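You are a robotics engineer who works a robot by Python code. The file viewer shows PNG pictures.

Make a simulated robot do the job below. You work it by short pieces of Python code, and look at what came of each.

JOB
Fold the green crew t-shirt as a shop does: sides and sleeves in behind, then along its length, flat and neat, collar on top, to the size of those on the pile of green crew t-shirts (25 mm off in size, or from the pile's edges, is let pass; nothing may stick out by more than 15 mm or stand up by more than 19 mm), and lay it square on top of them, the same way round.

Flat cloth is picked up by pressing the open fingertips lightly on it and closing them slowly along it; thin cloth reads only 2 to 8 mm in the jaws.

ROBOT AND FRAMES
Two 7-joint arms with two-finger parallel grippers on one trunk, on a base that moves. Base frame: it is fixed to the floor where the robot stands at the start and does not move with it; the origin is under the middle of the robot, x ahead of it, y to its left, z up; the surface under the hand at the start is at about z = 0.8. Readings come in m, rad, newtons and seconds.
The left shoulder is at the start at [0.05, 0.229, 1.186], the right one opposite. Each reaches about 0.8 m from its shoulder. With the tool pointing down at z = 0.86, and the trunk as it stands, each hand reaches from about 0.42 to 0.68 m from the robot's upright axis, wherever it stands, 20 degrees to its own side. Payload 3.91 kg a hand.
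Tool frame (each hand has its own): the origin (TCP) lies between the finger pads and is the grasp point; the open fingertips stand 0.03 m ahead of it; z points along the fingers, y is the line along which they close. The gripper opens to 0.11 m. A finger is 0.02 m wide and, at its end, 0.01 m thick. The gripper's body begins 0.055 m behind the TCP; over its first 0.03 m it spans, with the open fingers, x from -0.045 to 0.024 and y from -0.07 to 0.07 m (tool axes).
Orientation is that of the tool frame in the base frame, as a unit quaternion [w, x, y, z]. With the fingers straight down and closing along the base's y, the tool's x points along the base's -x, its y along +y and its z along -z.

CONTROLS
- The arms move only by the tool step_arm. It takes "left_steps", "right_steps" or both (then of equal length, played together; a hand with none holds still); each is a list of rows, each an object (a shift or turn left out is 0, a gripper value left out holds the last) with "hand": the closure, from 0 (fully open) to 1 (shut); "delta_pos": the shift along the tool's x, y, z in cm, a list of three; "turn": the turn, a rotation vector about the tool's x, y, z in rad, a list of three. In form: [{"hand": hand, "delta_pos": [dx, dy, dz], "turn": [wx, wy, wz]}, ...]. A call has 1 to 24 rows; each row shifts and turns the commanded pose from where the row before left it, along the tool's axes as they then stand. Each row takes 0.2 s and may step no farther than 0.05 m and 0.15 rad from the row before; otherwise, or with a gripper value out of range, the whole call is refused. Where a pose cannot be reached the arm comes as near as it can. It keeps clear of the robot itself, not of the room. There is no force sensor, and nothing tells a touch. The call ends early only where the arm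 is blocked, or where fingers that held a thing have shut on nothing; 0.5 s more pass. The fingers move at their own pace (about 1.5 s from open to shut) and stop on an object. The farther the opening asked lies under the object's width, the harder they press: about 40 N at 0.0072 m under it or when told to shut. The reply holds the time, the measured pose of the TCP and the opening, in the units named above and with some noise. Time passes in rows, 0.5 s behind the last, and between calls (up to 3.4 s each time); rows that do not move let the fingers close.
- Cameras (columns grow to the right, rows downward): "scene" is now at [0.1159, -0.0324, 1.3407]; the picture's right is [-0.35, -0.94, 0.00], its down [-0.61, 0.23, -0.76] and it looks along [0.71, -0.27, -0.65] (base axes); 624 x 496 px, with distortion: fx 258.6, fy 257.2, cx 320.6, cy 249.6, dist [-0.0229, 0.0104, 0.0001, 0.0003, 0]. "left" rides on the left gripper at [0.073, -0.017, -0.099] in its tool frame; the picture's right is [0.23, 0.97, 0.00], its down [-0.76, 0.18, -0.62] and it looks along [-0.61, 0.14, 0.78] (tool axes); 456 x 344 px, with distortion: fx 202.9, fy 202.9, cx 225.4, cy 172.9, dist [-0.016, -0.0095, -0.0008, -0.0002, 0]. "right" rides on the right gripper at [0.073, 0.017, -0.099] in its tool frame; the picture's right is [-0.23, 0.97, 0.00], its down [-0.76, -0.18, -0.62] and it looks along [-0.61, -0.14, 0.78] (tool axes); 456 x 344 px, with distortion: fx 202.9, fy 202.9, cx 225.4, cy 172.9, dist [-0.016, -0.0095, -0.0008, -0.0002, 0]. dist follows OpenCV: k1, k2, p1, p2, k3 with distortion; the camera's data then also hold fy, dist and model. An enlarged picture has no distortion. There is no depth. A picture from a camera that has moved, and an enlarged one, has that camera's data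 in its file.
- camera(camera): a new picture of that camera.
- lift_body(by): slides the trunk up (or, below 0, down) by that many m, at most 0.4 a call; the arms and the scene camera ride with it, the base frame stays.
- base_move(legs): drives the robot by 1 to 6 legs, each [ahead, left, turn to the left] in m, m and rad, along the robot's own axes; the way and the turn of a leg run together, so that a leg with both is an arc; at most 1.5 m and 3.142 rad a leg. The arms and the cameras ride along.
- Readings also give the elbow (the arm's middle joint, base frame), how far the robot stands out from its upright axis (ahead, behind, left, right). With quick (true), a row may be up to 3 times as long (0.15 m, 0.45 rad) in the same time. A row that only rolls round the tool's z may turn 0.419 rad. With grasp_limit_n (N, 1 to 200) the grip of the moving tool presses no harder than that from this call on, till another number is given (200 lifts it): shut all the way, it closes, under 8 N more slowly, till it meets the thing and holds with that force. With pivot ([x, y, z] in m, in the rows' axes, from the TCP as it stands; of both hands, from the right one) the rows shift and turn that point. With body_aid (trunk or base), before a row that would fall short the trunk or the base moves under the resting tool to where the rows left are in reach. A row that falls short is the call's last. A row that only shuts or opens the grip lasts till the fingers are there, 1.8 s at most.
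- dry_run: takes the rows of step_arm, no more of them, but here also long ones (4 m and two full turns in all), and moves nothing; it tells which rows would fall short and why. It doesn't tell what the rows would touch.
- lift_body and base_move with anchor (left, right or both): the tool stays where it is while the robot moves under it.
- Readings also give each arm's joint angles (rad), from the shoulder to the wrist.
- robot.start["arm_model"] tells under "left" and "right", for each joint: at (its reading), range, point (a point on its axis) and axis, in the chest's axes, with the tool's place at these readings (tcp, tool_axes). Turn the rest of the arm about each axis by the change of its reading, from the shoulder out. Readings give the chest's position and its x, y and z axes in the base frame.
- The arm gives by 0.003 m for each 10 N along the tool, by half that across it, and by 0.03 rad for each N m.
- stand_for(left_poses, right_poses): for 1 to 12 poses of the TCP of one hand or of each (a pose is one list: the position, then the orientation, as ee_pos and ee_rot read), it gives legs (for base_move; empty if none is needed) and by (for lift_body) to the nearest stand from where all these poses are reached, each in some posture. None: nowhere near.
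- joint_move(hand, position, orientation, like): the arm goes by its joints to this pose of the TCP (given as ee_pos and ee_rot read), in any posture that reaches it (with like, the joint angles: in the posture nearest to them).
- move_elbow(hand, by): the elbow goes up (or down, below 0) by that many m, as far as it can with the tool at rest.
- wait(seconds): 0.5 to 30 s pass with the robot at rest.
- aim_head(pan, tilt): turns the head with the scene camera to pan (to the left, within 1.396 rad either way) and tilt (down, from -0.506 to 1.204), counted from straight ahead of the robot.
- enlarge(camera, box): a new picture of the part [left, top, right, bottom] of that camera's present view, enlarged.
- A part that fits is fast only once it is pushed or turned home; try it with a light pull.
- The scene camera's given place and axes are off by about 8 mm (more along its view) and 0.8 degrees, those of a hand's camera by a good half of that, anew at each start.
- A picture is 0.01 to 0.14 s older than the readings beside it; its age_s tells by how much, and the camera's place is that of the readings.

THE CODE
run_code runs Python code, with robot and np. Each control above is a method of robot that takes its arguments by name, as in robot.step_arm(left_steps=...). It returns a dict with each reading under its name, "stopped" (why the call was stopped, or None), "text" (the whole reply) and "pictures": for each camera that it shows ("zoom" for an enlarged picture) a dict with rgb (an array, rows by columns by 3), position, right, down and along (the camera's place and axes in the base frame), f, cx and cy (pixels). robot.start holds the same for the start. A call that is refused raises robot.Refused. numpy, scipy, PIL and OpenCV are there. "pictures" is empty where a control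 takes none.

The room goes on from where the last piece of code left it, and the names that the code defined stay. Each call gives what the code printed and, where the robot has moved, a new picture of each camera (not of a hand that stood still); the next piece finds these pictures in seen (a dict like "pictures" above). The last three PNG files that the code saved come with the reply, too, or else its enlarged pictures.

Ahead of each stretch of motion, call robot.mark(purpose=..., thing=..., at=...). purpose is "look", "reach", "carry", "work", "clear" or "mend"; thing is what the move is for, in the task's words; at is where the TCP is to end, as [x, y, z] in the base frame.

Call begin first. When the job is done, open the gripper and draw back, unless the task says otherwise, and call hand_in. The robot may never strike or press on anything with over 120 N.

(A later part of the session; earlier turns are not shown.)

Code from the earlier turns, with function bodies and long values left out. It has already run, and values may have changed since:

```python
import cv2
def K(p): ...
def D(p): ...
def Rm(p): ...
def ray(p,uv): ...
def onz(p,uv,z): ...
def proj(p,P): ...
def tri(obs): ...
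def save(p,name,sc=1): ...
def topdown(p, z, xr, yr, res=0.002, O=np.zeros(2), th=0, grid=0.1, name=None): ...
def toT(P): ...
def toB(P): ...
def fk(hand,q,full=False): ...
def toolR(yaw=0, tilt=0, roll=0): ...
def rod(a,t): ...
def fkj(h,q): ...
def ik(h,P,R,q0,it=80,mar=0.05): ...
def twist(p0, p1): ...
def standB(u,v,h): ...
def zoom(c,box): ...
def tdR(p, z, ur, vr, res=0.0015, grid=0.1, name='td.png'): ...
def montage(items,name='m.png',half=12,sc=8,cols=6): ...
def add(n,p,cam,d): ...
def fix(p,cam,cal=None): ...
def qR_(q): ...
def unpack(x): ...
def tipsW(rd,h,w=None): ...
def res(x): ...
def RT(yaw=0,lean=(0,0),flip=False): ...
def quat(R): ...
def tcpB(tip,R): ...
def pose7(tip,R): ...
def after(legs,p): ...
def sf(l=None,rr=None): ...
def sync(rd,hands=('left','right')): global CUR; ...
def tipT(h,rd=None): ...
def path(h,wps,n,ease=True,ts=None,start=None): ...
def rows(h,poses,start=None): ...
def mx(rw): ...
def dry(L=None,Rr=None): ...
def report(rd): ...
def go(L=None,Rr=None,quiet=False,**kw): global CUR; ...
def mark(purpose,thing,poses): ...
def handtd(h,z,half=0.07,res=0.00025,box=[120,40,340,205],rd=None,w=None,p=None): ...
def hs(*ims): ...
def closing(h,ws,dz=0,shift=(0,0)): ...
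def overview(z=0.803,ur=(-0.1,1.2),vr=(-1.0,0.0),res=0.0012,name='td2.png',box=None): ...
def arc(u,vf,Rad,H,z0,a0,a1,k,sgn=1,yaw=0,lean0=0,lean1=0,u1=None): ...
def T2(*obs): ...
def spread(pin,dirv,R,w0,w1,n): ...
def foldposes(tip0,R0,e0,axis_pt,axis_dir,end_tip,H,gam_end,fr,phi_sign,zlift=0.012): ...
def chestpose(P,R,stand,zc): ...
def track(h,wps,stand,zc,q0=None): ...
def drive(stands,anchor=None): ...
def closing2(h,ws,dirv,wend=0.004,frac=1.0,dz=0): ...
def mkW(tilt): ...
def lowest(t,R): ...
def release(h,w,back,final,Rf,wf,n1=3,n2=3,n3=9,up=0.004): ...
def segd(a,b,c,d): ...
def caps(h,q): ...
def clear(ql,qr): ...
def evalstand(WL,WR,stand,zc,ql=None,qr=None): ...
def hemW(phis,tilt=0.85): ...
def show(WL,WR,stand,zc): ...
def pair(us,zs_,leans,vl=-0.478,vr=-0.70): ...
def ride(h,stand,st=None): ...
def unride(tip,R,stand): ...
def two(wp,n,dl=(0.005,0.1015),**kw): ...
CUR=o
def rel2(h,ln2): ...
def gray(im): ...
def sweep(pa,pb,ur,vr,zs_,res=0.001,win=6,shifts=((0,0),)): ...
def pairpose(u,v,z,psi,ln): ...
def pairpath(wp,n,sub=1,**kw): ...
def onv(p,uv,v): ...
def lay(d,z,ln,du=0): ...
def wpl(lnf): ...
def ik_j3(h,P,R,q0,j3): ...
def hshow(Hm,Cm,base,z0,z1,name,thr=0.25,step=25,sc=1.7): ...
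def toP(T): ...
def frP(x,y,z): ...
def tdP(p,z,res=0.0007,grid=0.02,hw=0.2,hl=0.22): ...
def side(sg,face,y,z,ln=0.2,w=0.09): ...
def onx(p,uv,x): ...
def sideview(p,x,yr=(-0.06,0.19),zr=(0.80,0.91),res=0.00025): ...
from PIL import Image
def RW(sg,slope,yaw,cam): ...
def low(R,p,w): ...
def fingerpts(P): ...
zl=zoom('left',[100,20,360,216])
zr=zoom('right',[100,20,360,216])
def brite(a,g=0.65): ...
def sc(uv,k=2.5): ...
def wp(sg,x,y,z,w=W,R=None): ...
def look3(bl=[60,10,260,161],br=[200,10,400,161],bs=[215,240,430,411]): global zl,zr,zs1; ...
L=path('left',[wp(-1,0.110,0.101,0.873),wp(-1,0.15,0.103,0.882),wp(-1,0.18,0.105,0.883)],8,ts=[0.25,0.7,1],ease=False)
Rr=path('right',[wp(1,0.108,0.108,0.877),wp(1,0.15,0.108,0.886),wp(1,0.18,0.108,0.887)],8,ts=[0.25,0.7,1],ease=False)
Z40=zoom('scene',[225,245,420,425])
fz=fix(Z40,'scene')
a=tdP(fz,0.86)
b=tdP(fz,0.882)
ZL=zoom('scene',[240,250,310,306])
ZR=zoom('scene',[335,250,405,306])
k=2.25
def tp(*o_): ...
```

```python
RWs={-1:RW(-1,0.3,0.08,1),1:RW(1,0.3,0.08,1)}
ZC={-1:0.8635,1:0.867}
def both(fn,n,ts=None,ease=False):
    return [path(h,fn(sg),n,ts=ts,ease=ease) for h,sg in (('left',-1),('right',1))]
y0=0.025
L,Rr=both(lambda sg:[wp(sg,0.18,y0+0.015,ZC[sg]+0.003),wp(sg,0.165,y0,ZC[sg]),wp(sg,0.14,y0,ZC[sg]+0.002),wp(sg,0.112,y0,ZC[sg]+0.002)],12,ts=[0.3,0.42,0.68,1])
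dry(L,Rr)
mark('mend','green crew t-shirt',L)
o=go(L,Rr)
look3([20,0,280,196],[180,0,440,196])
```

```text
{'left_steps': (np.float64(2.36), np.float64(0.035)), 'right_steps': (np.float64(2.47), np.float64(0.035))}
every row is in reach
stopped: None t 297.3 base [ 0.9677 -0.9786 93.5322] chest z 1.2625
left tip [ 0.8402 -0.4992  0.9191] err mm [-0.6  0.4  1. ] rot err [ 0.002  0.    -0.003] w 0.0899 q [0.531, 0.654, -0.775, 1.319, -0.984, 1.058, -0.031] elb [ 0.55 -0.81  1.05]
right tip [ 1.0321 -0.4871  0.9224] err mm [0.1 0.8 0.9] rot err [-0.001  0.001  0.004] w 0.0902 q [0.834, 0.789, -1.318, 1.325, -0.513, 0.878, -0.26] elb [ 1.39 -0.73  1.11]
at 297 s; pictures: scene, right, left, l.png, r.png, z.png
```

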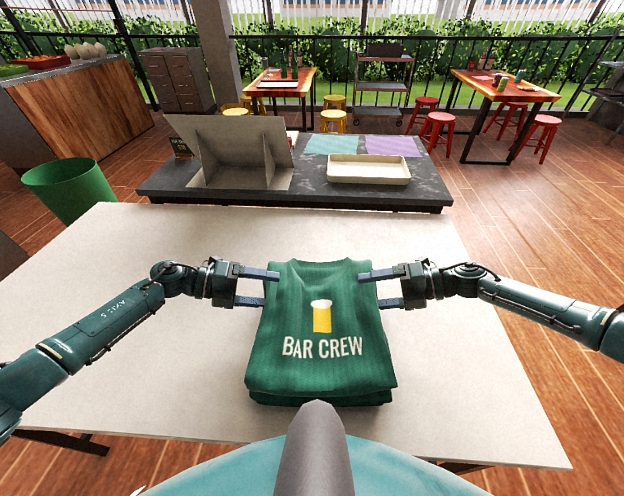

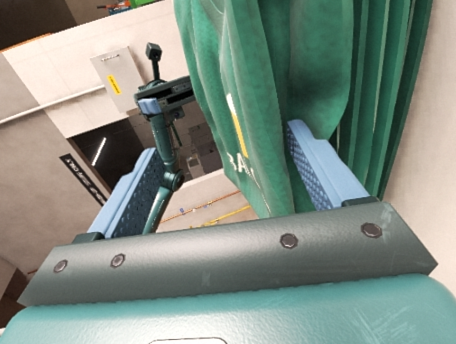

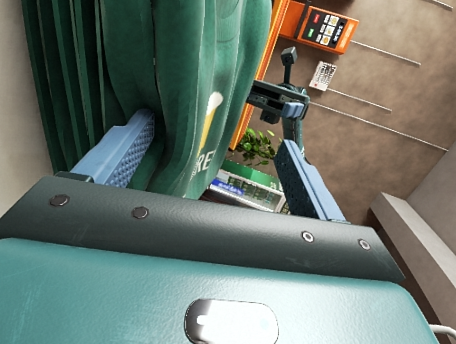

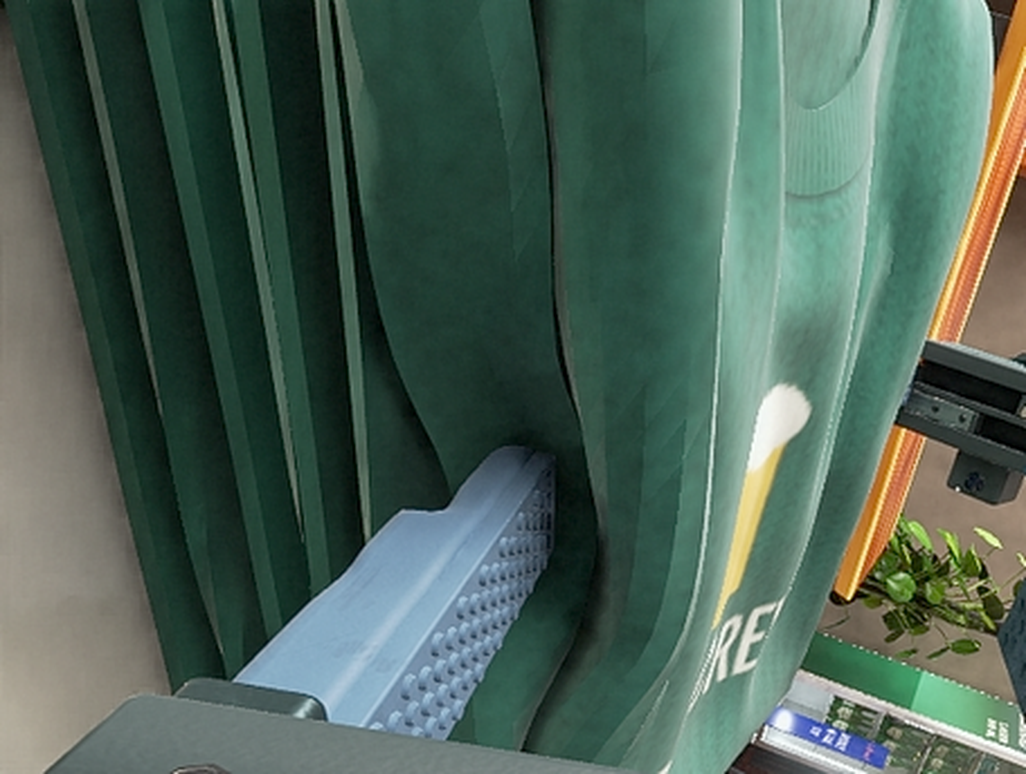

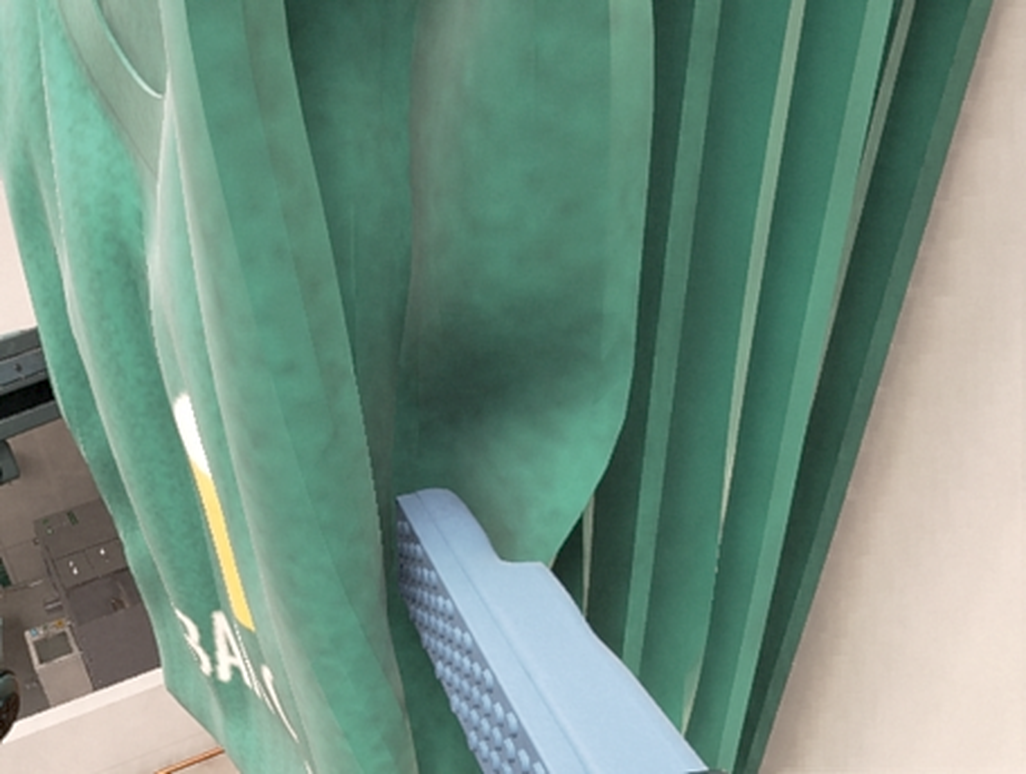

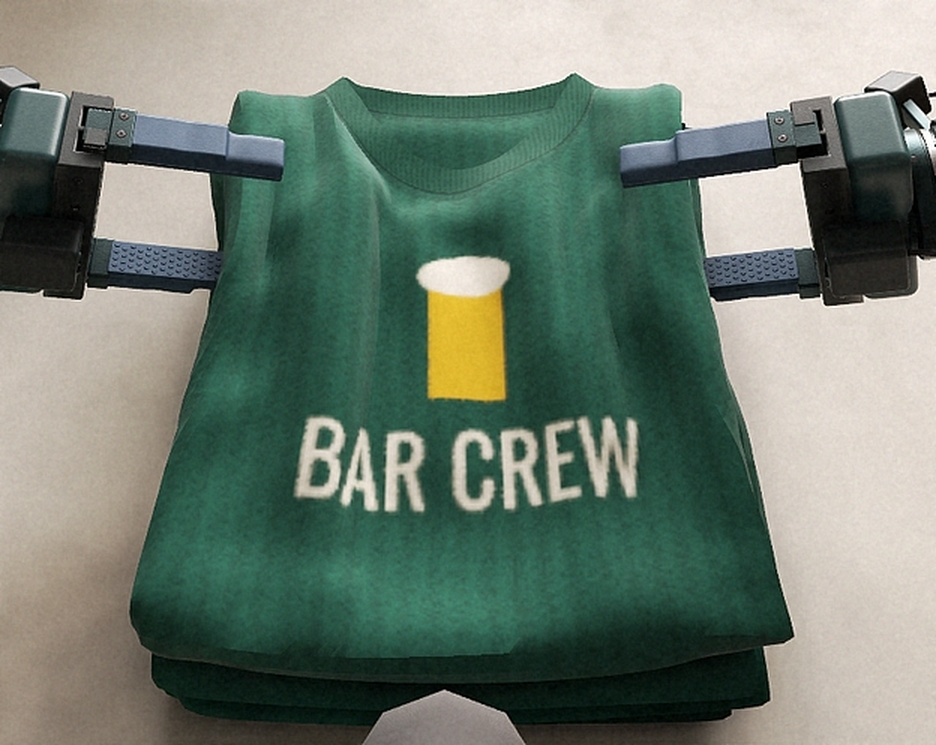

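```python
L,Rr=both(lambda sg:[wp(sg,0.112,y0,ZC[sg]-0.004),wp(sg,0.112,y0,ZC[sg]-0.004),wp(sg,0.113,y0,ZC[sg]+0.006),wp(sg,0.165,y0+0.005,ZC[sg]+0.008),wp(sg,0.182,0.075,ZC[sg]+0.006),wp(sg,0.18,0.118,ZC[sg]+0.002)],15,ts=[2/15,4/15,6/15,10/15,13/15,1])
mark('mend','green crew t-shirt',L)
o=go(L,Rr)
look3([90,20,290,171],[170,20,370,171])
def tdshow(zs_=(0.865,0.882)):
    global Z40,fz
    Z40=zoom('scene',[225,245,420,425]);fz=fix(Z40,'scene')
    ims=[]
    for z in zs_:
        a=brite(tdP(fz,z,grid=0),0.8).copy()
        for x,c in ((-0.143,(255,0,255)),(0.138,(255,0,255)),(-0.155,(255,0,0)),(0.150,(255,0,0))):
            j=int(round((x+0.2)/0.0007))
            for i in range(0,a.shape[0],14): cv2.line(a,(j,i),(j,i+4),c,1)
        for y in np.arange(-0.2,0.21,0.05):
            i=int(round((0.22-y)/0.0007));cv2.line(a,(0,i),(12,i),(0,0,255),1);cv2.putText(a,'%.2f'%y,(12,i+4),0,0.35,(0,0,255),1)
        ims.append(a)
    Image.fromarray(hs(*ims)).save('z.png')
tdshow()
```

```text
stopped: None t 301.1 base [ 0.9676 -0.9787 93.5322] chest z 1.2625
left tip [ 0.7676 -0.411   0.9183] err mm [ 0.4 -0.1  0.3] rot err [ 0.004 -0.002 -0.003] w 0.0899 q [0.876, 0.436, -0.78, 0.543, -0.967, 1.438, -0.288] elb [ 0.6  -0.72  1.09]
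right tip [ 1.0943 -0.3907  0.9217] err mm [0.1 0.2 0.1] rot err [0.001 0.001 0.002] w 0.0902 q [0.993, 0.501, -1.267, 0.543, -0.51, 1.36, -0.38] elb [ 1.31 -0.67  1.11]
at 301 s; pictures: scene, right, left, l.png, r.png, z.png
```

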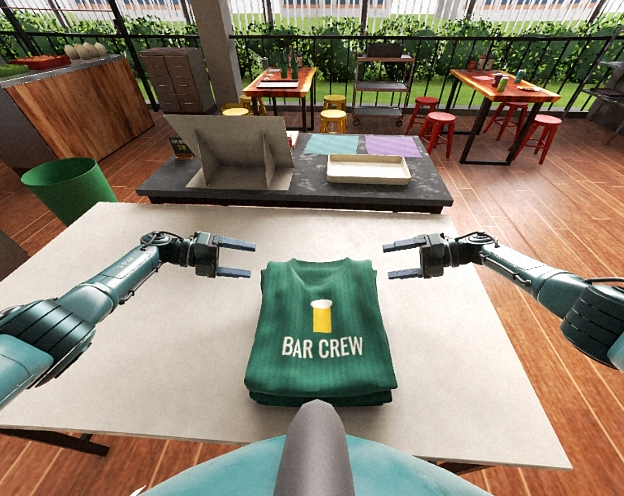

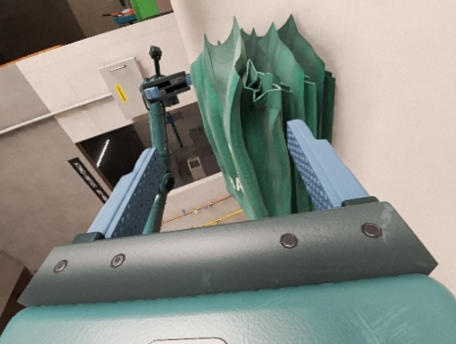

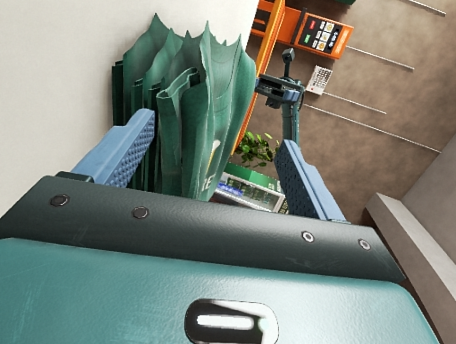

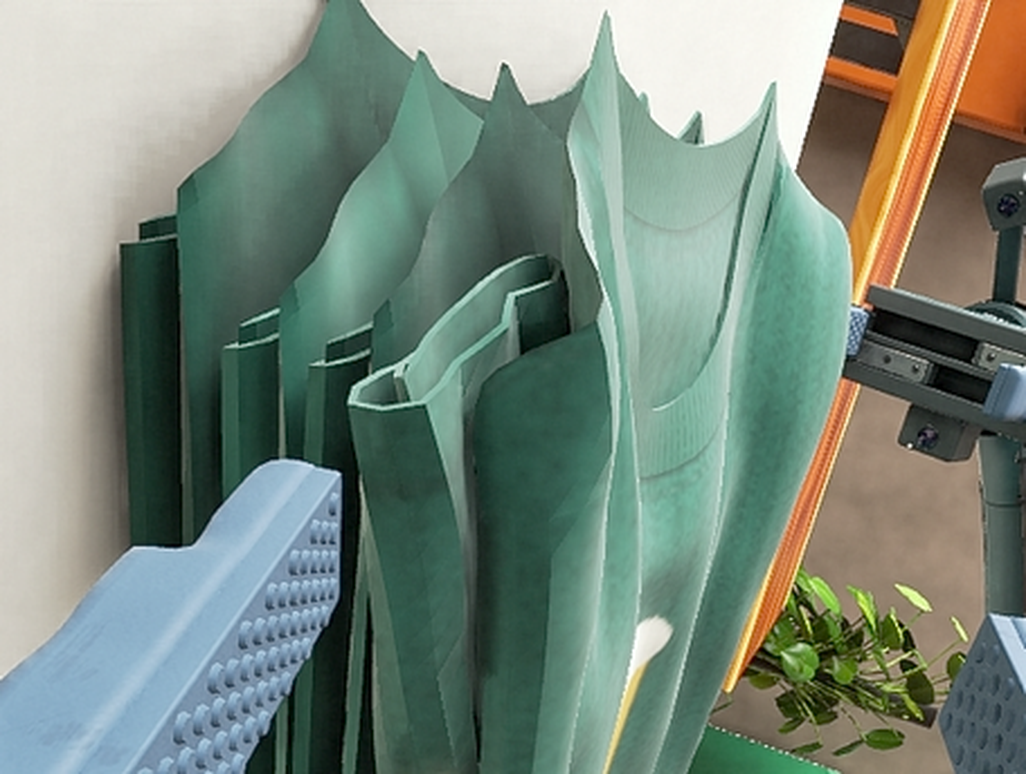

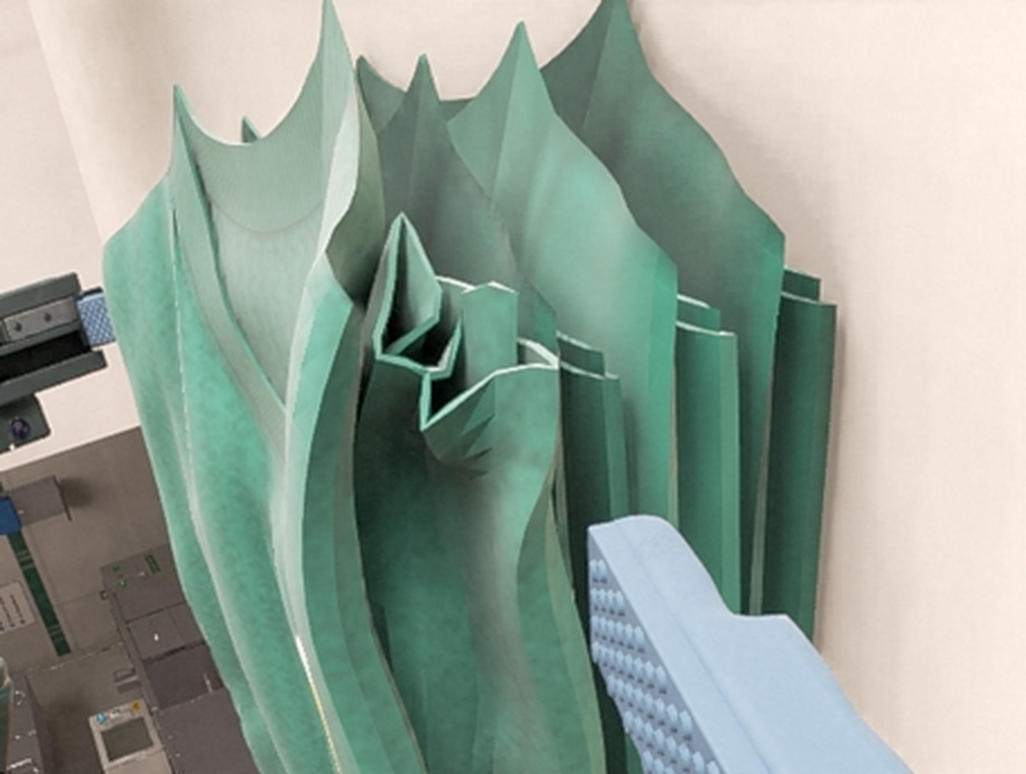

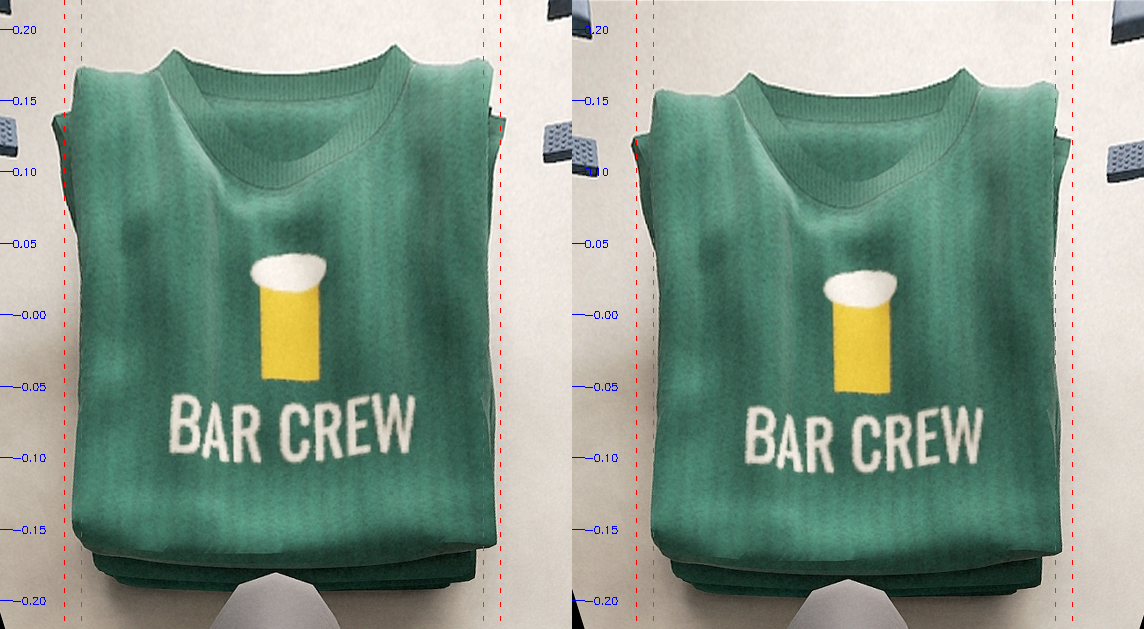

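```python
yy={-1:0.119,1:0.128}
L,Rr=both(lambda sg:[wp(sg,0.163,yy[sg],ZC[sg]),wp(sg,0.14,yy[sg],ZC[sg]+0.0015),wp(sg,0.112,yy[sg],ZC[sg]+0.002)],8,ts=[0.22,0.58,1])
mark('mend','green crew t-shirt',L)
o=go(L,Rr)
look3([40,0,280,181],[180,0,420,181])
```

```text
stopped: None t 303.0 base [ 0.9677 -0.9786 93.5322] chest z 1.2625
left tip [ 0.8355 -0.4058  0.9184] err mm [0.5 0.  0.4] rot err [ 0.001 -0.001 -0.004] w 0.0899 q [0.831, 0.387, -0.805, 0.705, -0.99, 1.278, -0.19] elb [ 0.62 -0.72  1.08]
right tip [ 1.0257 -0.3847  0.9217] err mm [-0.1  0.4  0.1] rot err [0.001 0.001 0.002] w 0.0902 q [0.997, 0.415, -1.274, 0.604, -0.534, 1.223, -0.323] elb [ 1.28 -0.66  1.11]
at 303 s; pictures: scene, right, left, l.png, r.png, z.png
```

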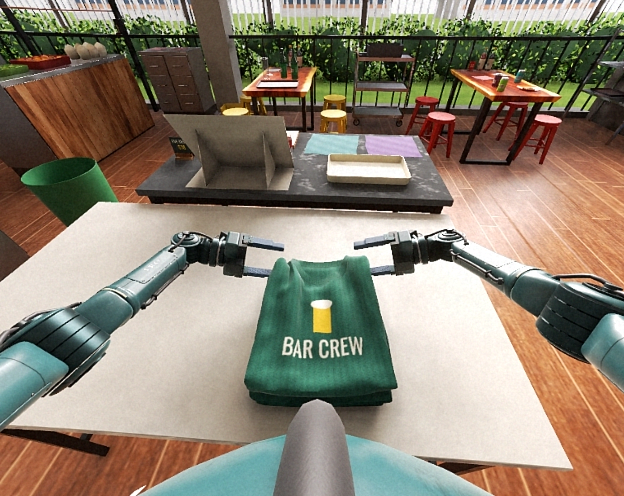

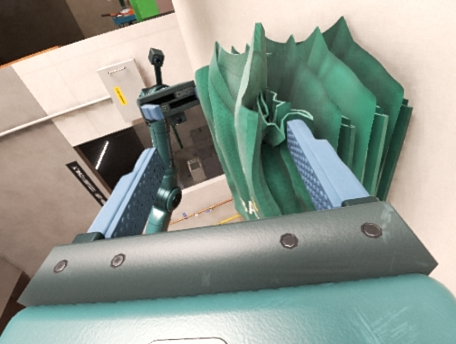

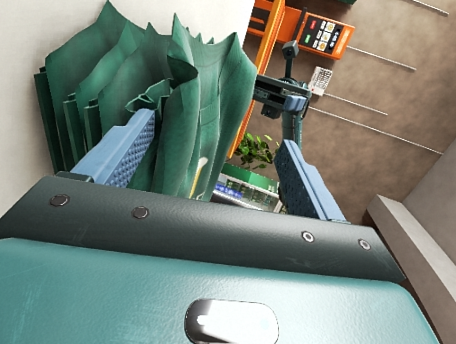

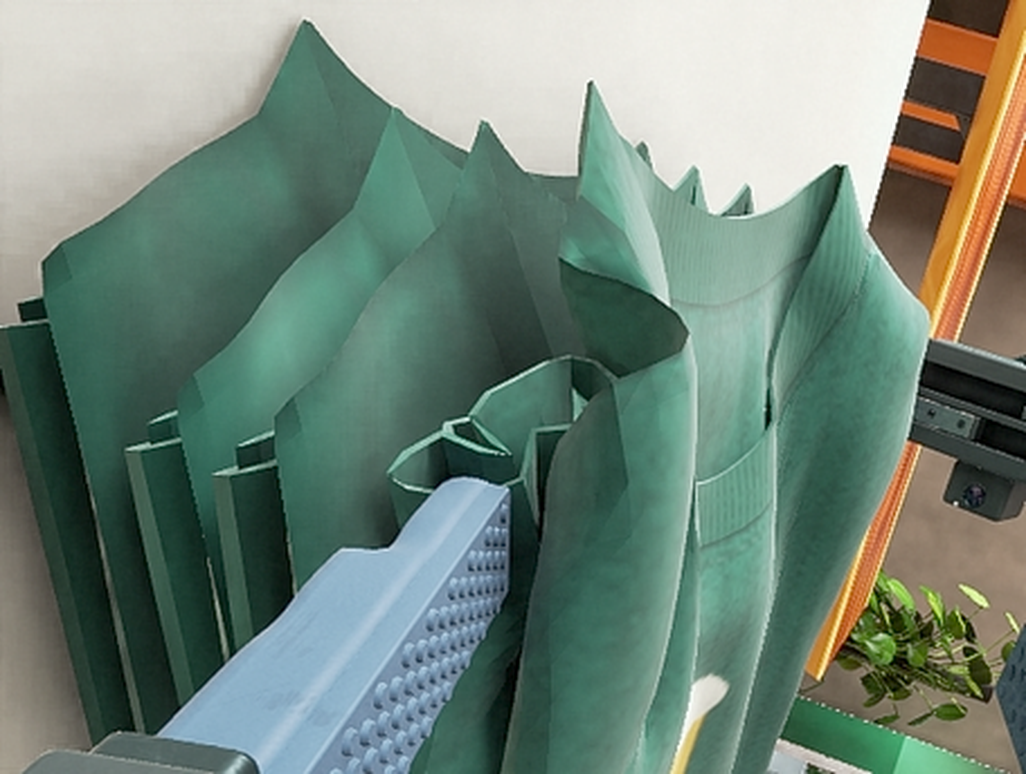

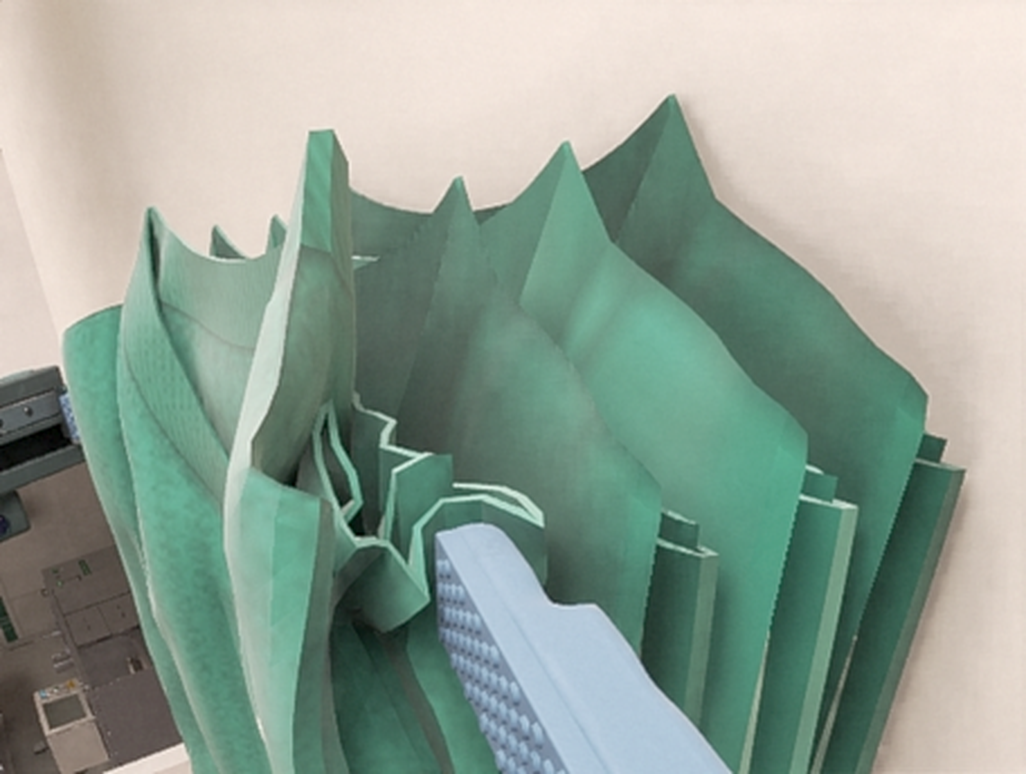

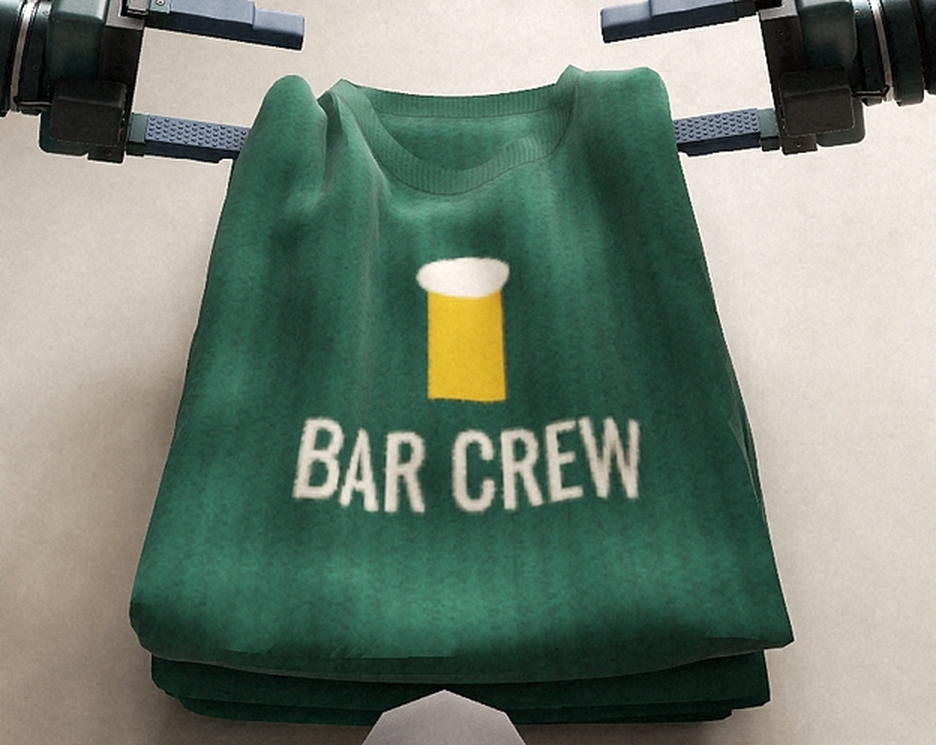

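```python
L,Rr=both(lambda sg:[wp(sg,0.113,yy[sg],ZC[sg]-0.002),wp(sg,0.118,yy[sg],ZC[sg]+0.005),wp(sg,0.175,yy[sg],ZC[sg]+0.012)],8,ts=[0.25,0.45,1])
mark('mend','green crew t-shirt',L)
o=go(L,Rr)
look3([90,20,290,171],[170,20,370,171]);tdshow()
```

```text
stopped: None t 305.3 base [ 0.9677 -0.9786 93.5322] chest z 1.2625
left tip [ 0.7717 -0.4091  0.9282] err mm [-0.4  0.5  0.2] rot err [ 0.001 -0.001 -0.004] w 0.0899 q [0.867, 0.457, -0.782, 0.613, -0.96, 1.412, -0.244] elb [ 0.6  -0.72  1.09]
right tip [ 1.0883 -0.3805  0.9322] err mm [-0.3  0.8  0.7] rot err [0.003 0.003 0.003] w 0.0902 q [1.021, 0.466, -1.253, 0.494, -0.529, 1.379, -0.363] elb [ 1.3  -0.66  1.12]
at 305 s; pictures: scene, right, left, l.png, r.png, z.png
```

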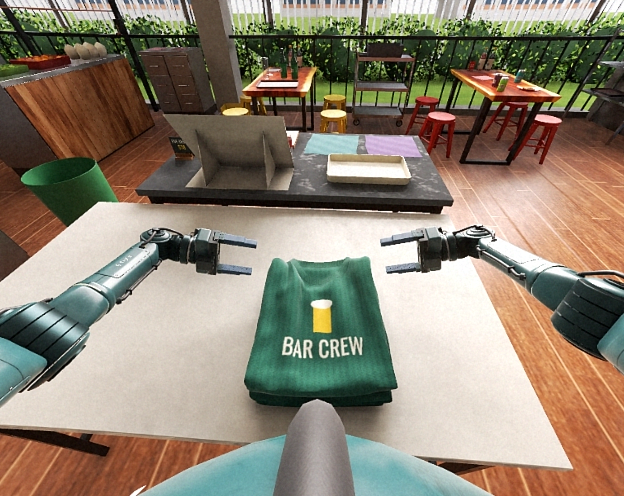

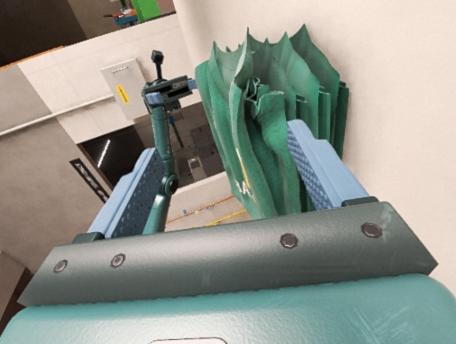

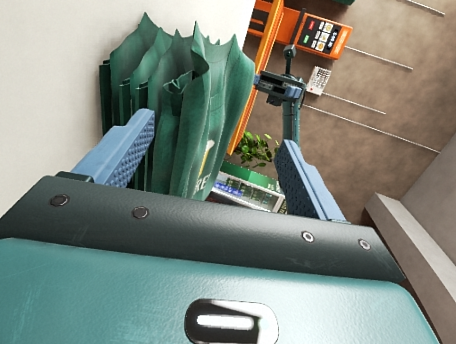

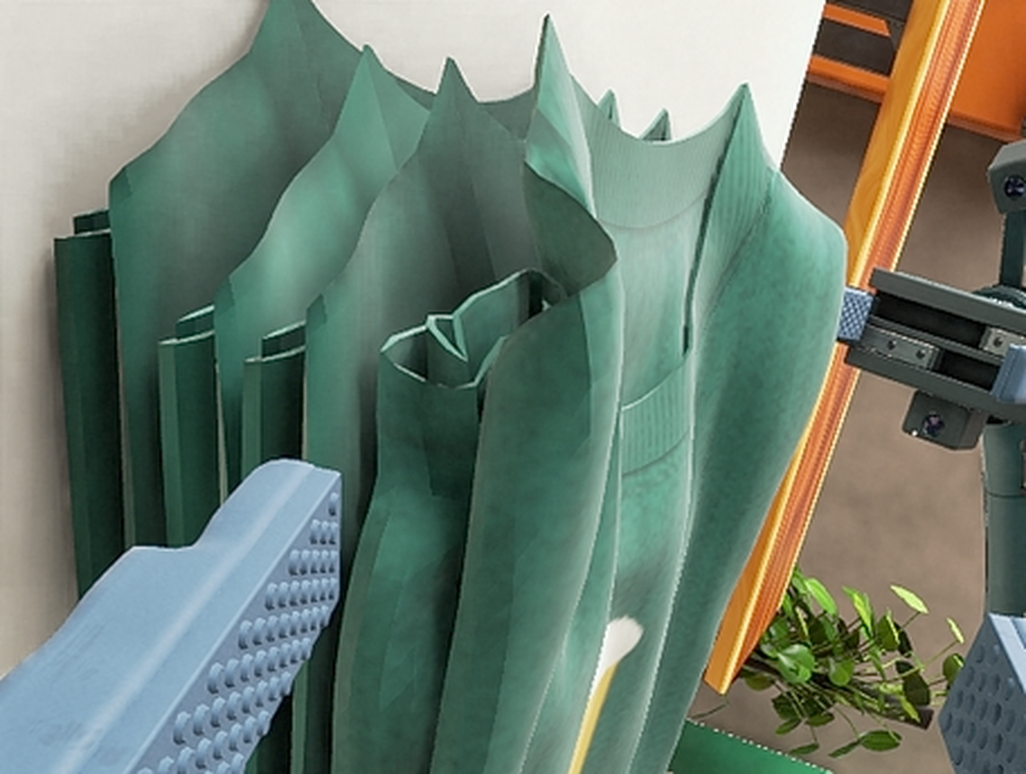

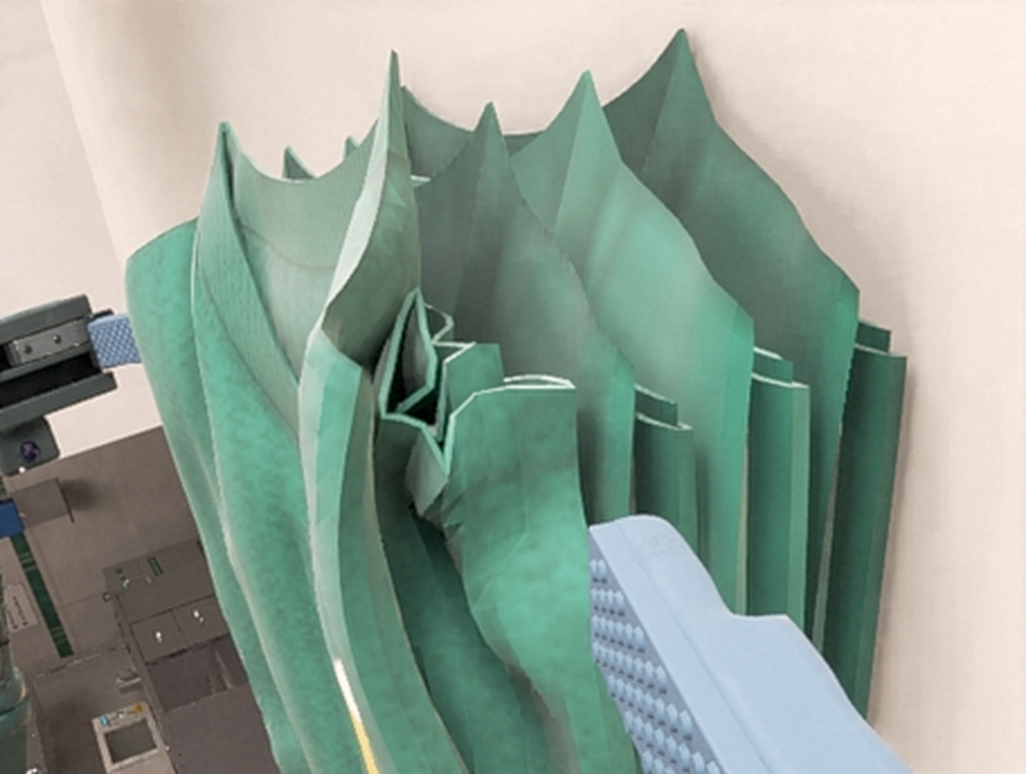

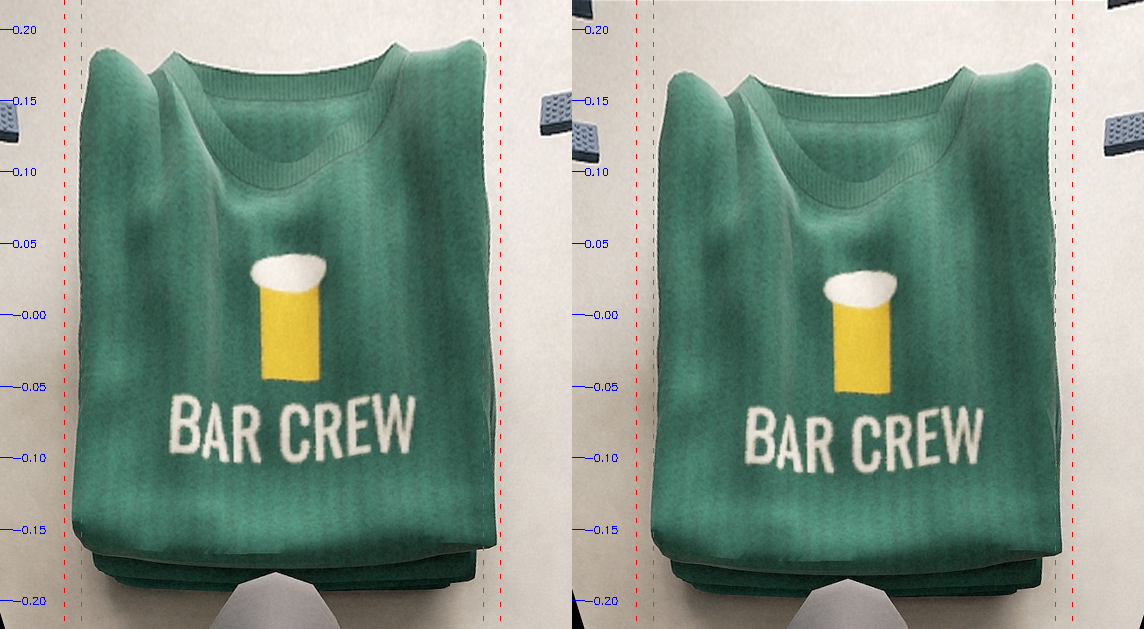

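```python
RWs={-1:RW(-1,0.15,0.08,1),1:RW(1,0.15,0.08,1)}
DZ={-1:0.0,1:0.0035}
yy={-1:0.122,1:0.128}
L,Rr=both(lambda sg:[wp(sg,0.165,yy[sg],0.905+DZ[sg]),wp(sg,0.125,yy[sg],0.922+DZ[sg]),wp(sg,0.078,yy[sg],0.915+DZ[sg]),wp(sg,0.078,yy[sg],0.892+DZ[sg]),wp(sg,0.082,yy[sg],0.876+DZ[sg])],14,ts=[0.2,0.38,0.58,0.76,1])
dry(L,Rr)
mark('work','green crew t-shirt',L)
o=go(L,Rr)
look3([20,0,260,181],[200,0,440,181])
```

```text
{'left_steps': (np.float64(2.16), np.float64(0.054)), 'right_steps': (np.float64(2.16), np.float64(0.054))}
every row is in reach
stopped: None t 308.6 base [ 0.9677 -0.9786 93.5322] chest z 1.2626
left tip [ 0.857  -0.4021  0.9317] err mm [ 0.1 -0.   1.3] rot err [-0.005 -0.    -0.004] w 0.0896 q [0.836, 0.298, -0.747, 0.572, -0.897, 1.344, -0.297] elb [ 0.64 -0.71  1.07]
right tip [ 1.0041 -0.3871  0.9348] err mm [ 0.3 -0.1  0.9] rot err [-0.003 -0.     0.004] w 0.0902 q [0.97, 0.346, -1.234, 0.517, -0.431, 1.292, -0.401] elb [ 1.26 -0.66  1.1 ]
at 309 s; pictures: scene, right, left, l.png, r.png, z.png
```

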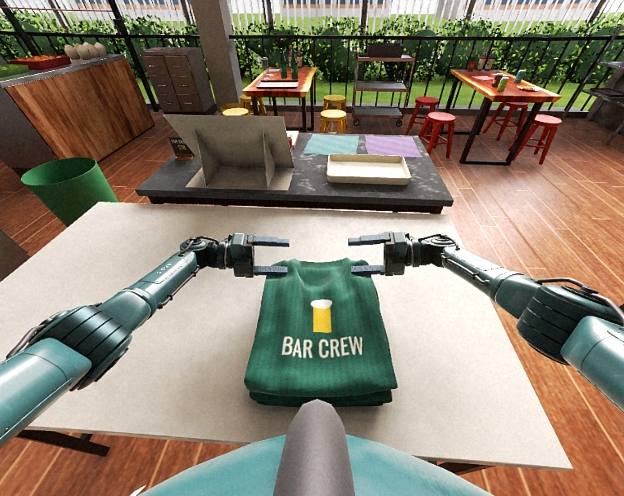

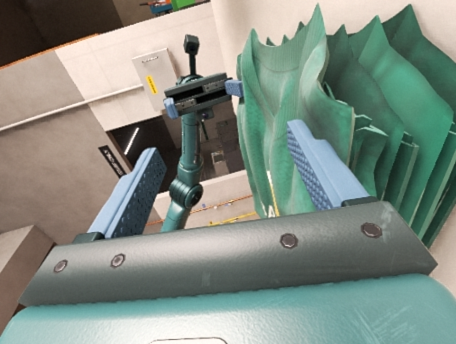

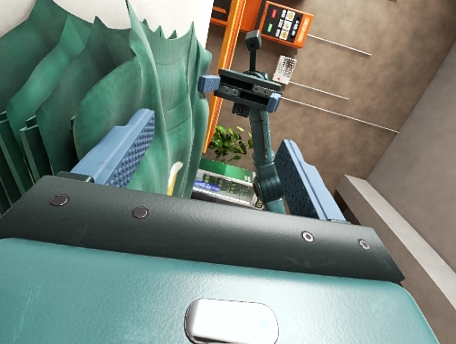

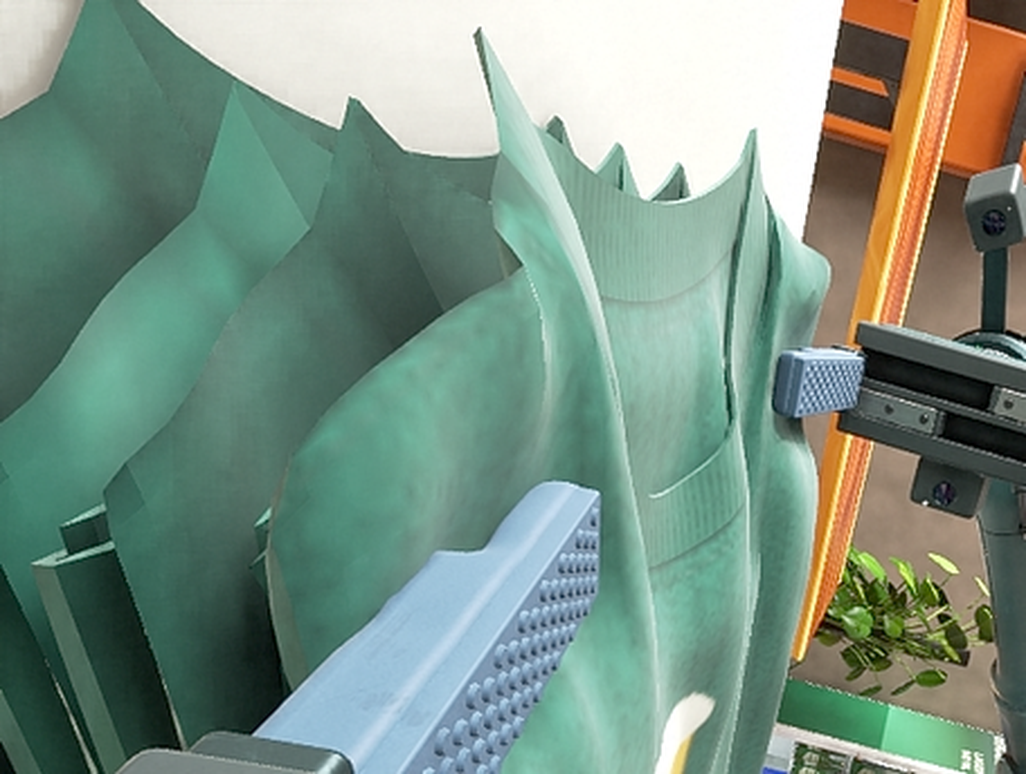

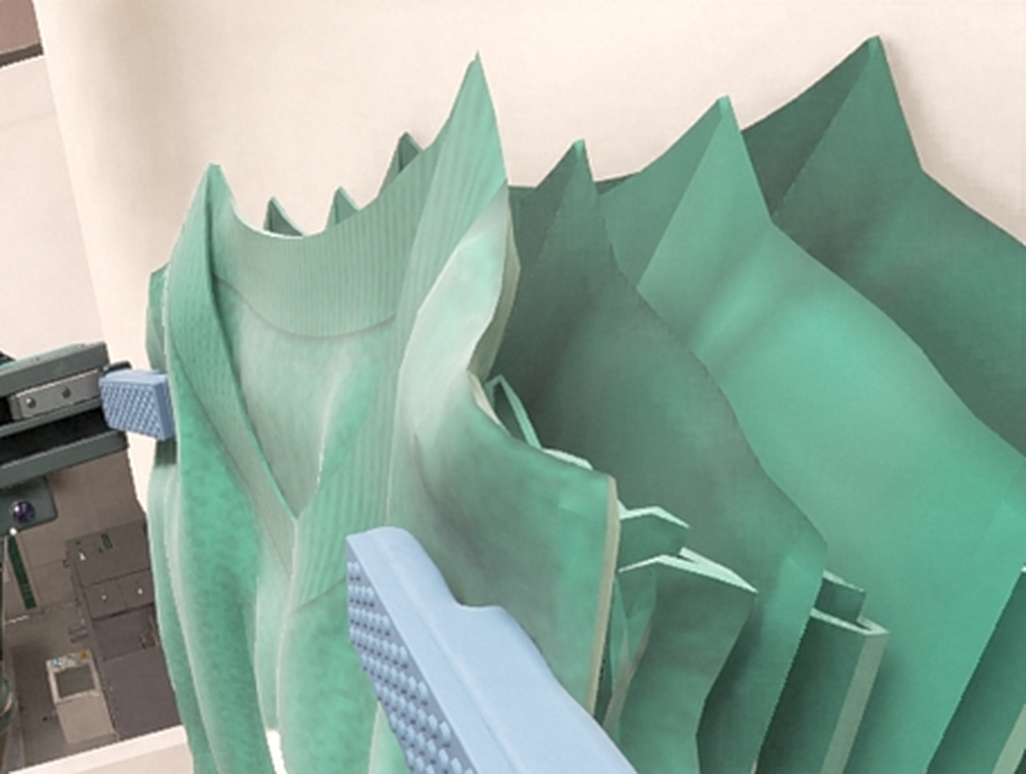

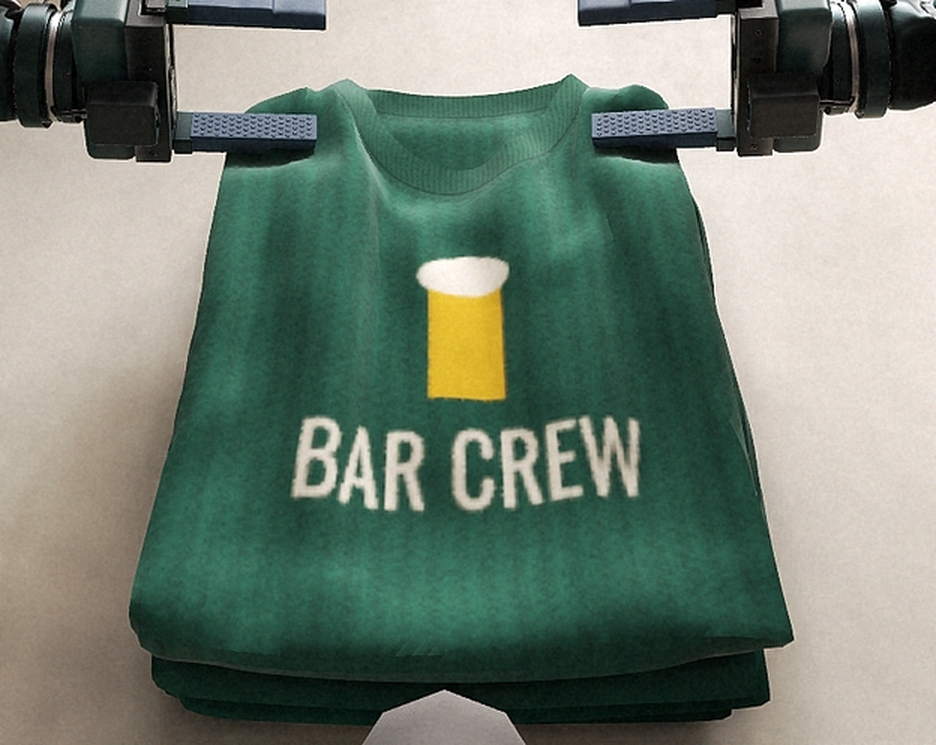

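```python
L,Rr=both(lambda sg:[wp(sg,0.096 if sg<0 else 0.094,yy[sg]+0.002,0.8755+DZ[sg]),wp(sg,0.096 if sg<0 else 0.094,yy[sg]+0.002,0.866+DZ[sg])],7,ts=[0.55,1])
mark('work','green crew t-shirt',L)
o=go(L,Rr)
look3([20,0,260,181],[200,0,440,181])
```

```text
stopped: None t 310.9 base [ 0.9676 -0.9787 93.5322] chest z 1.2628
left tip [ 0.843  -0.401   0.9245] err mm [ 0.2 -0.   4.2] rot err [-0.011  0.     0.   ] w 0.089 q [0.876, 0.269, -0.744, 0.424, -0.89, 1.417, -0.37] elb [ 0.65 -0.7   1.08]
right tip [ 1.0152 -0.3843  0.9272] err mm [-0.5  0.   3.3] rot err [0.003 0.002 0.001] w 0.0896 q [0.988, 0.271, -1.225, 0.323, -0.428, 1.4, -0.457] elb [ 1.24 -0.65  1.1 ]
at 311 s; pictures: scene, right, left, l.png, r.png, z.png
```

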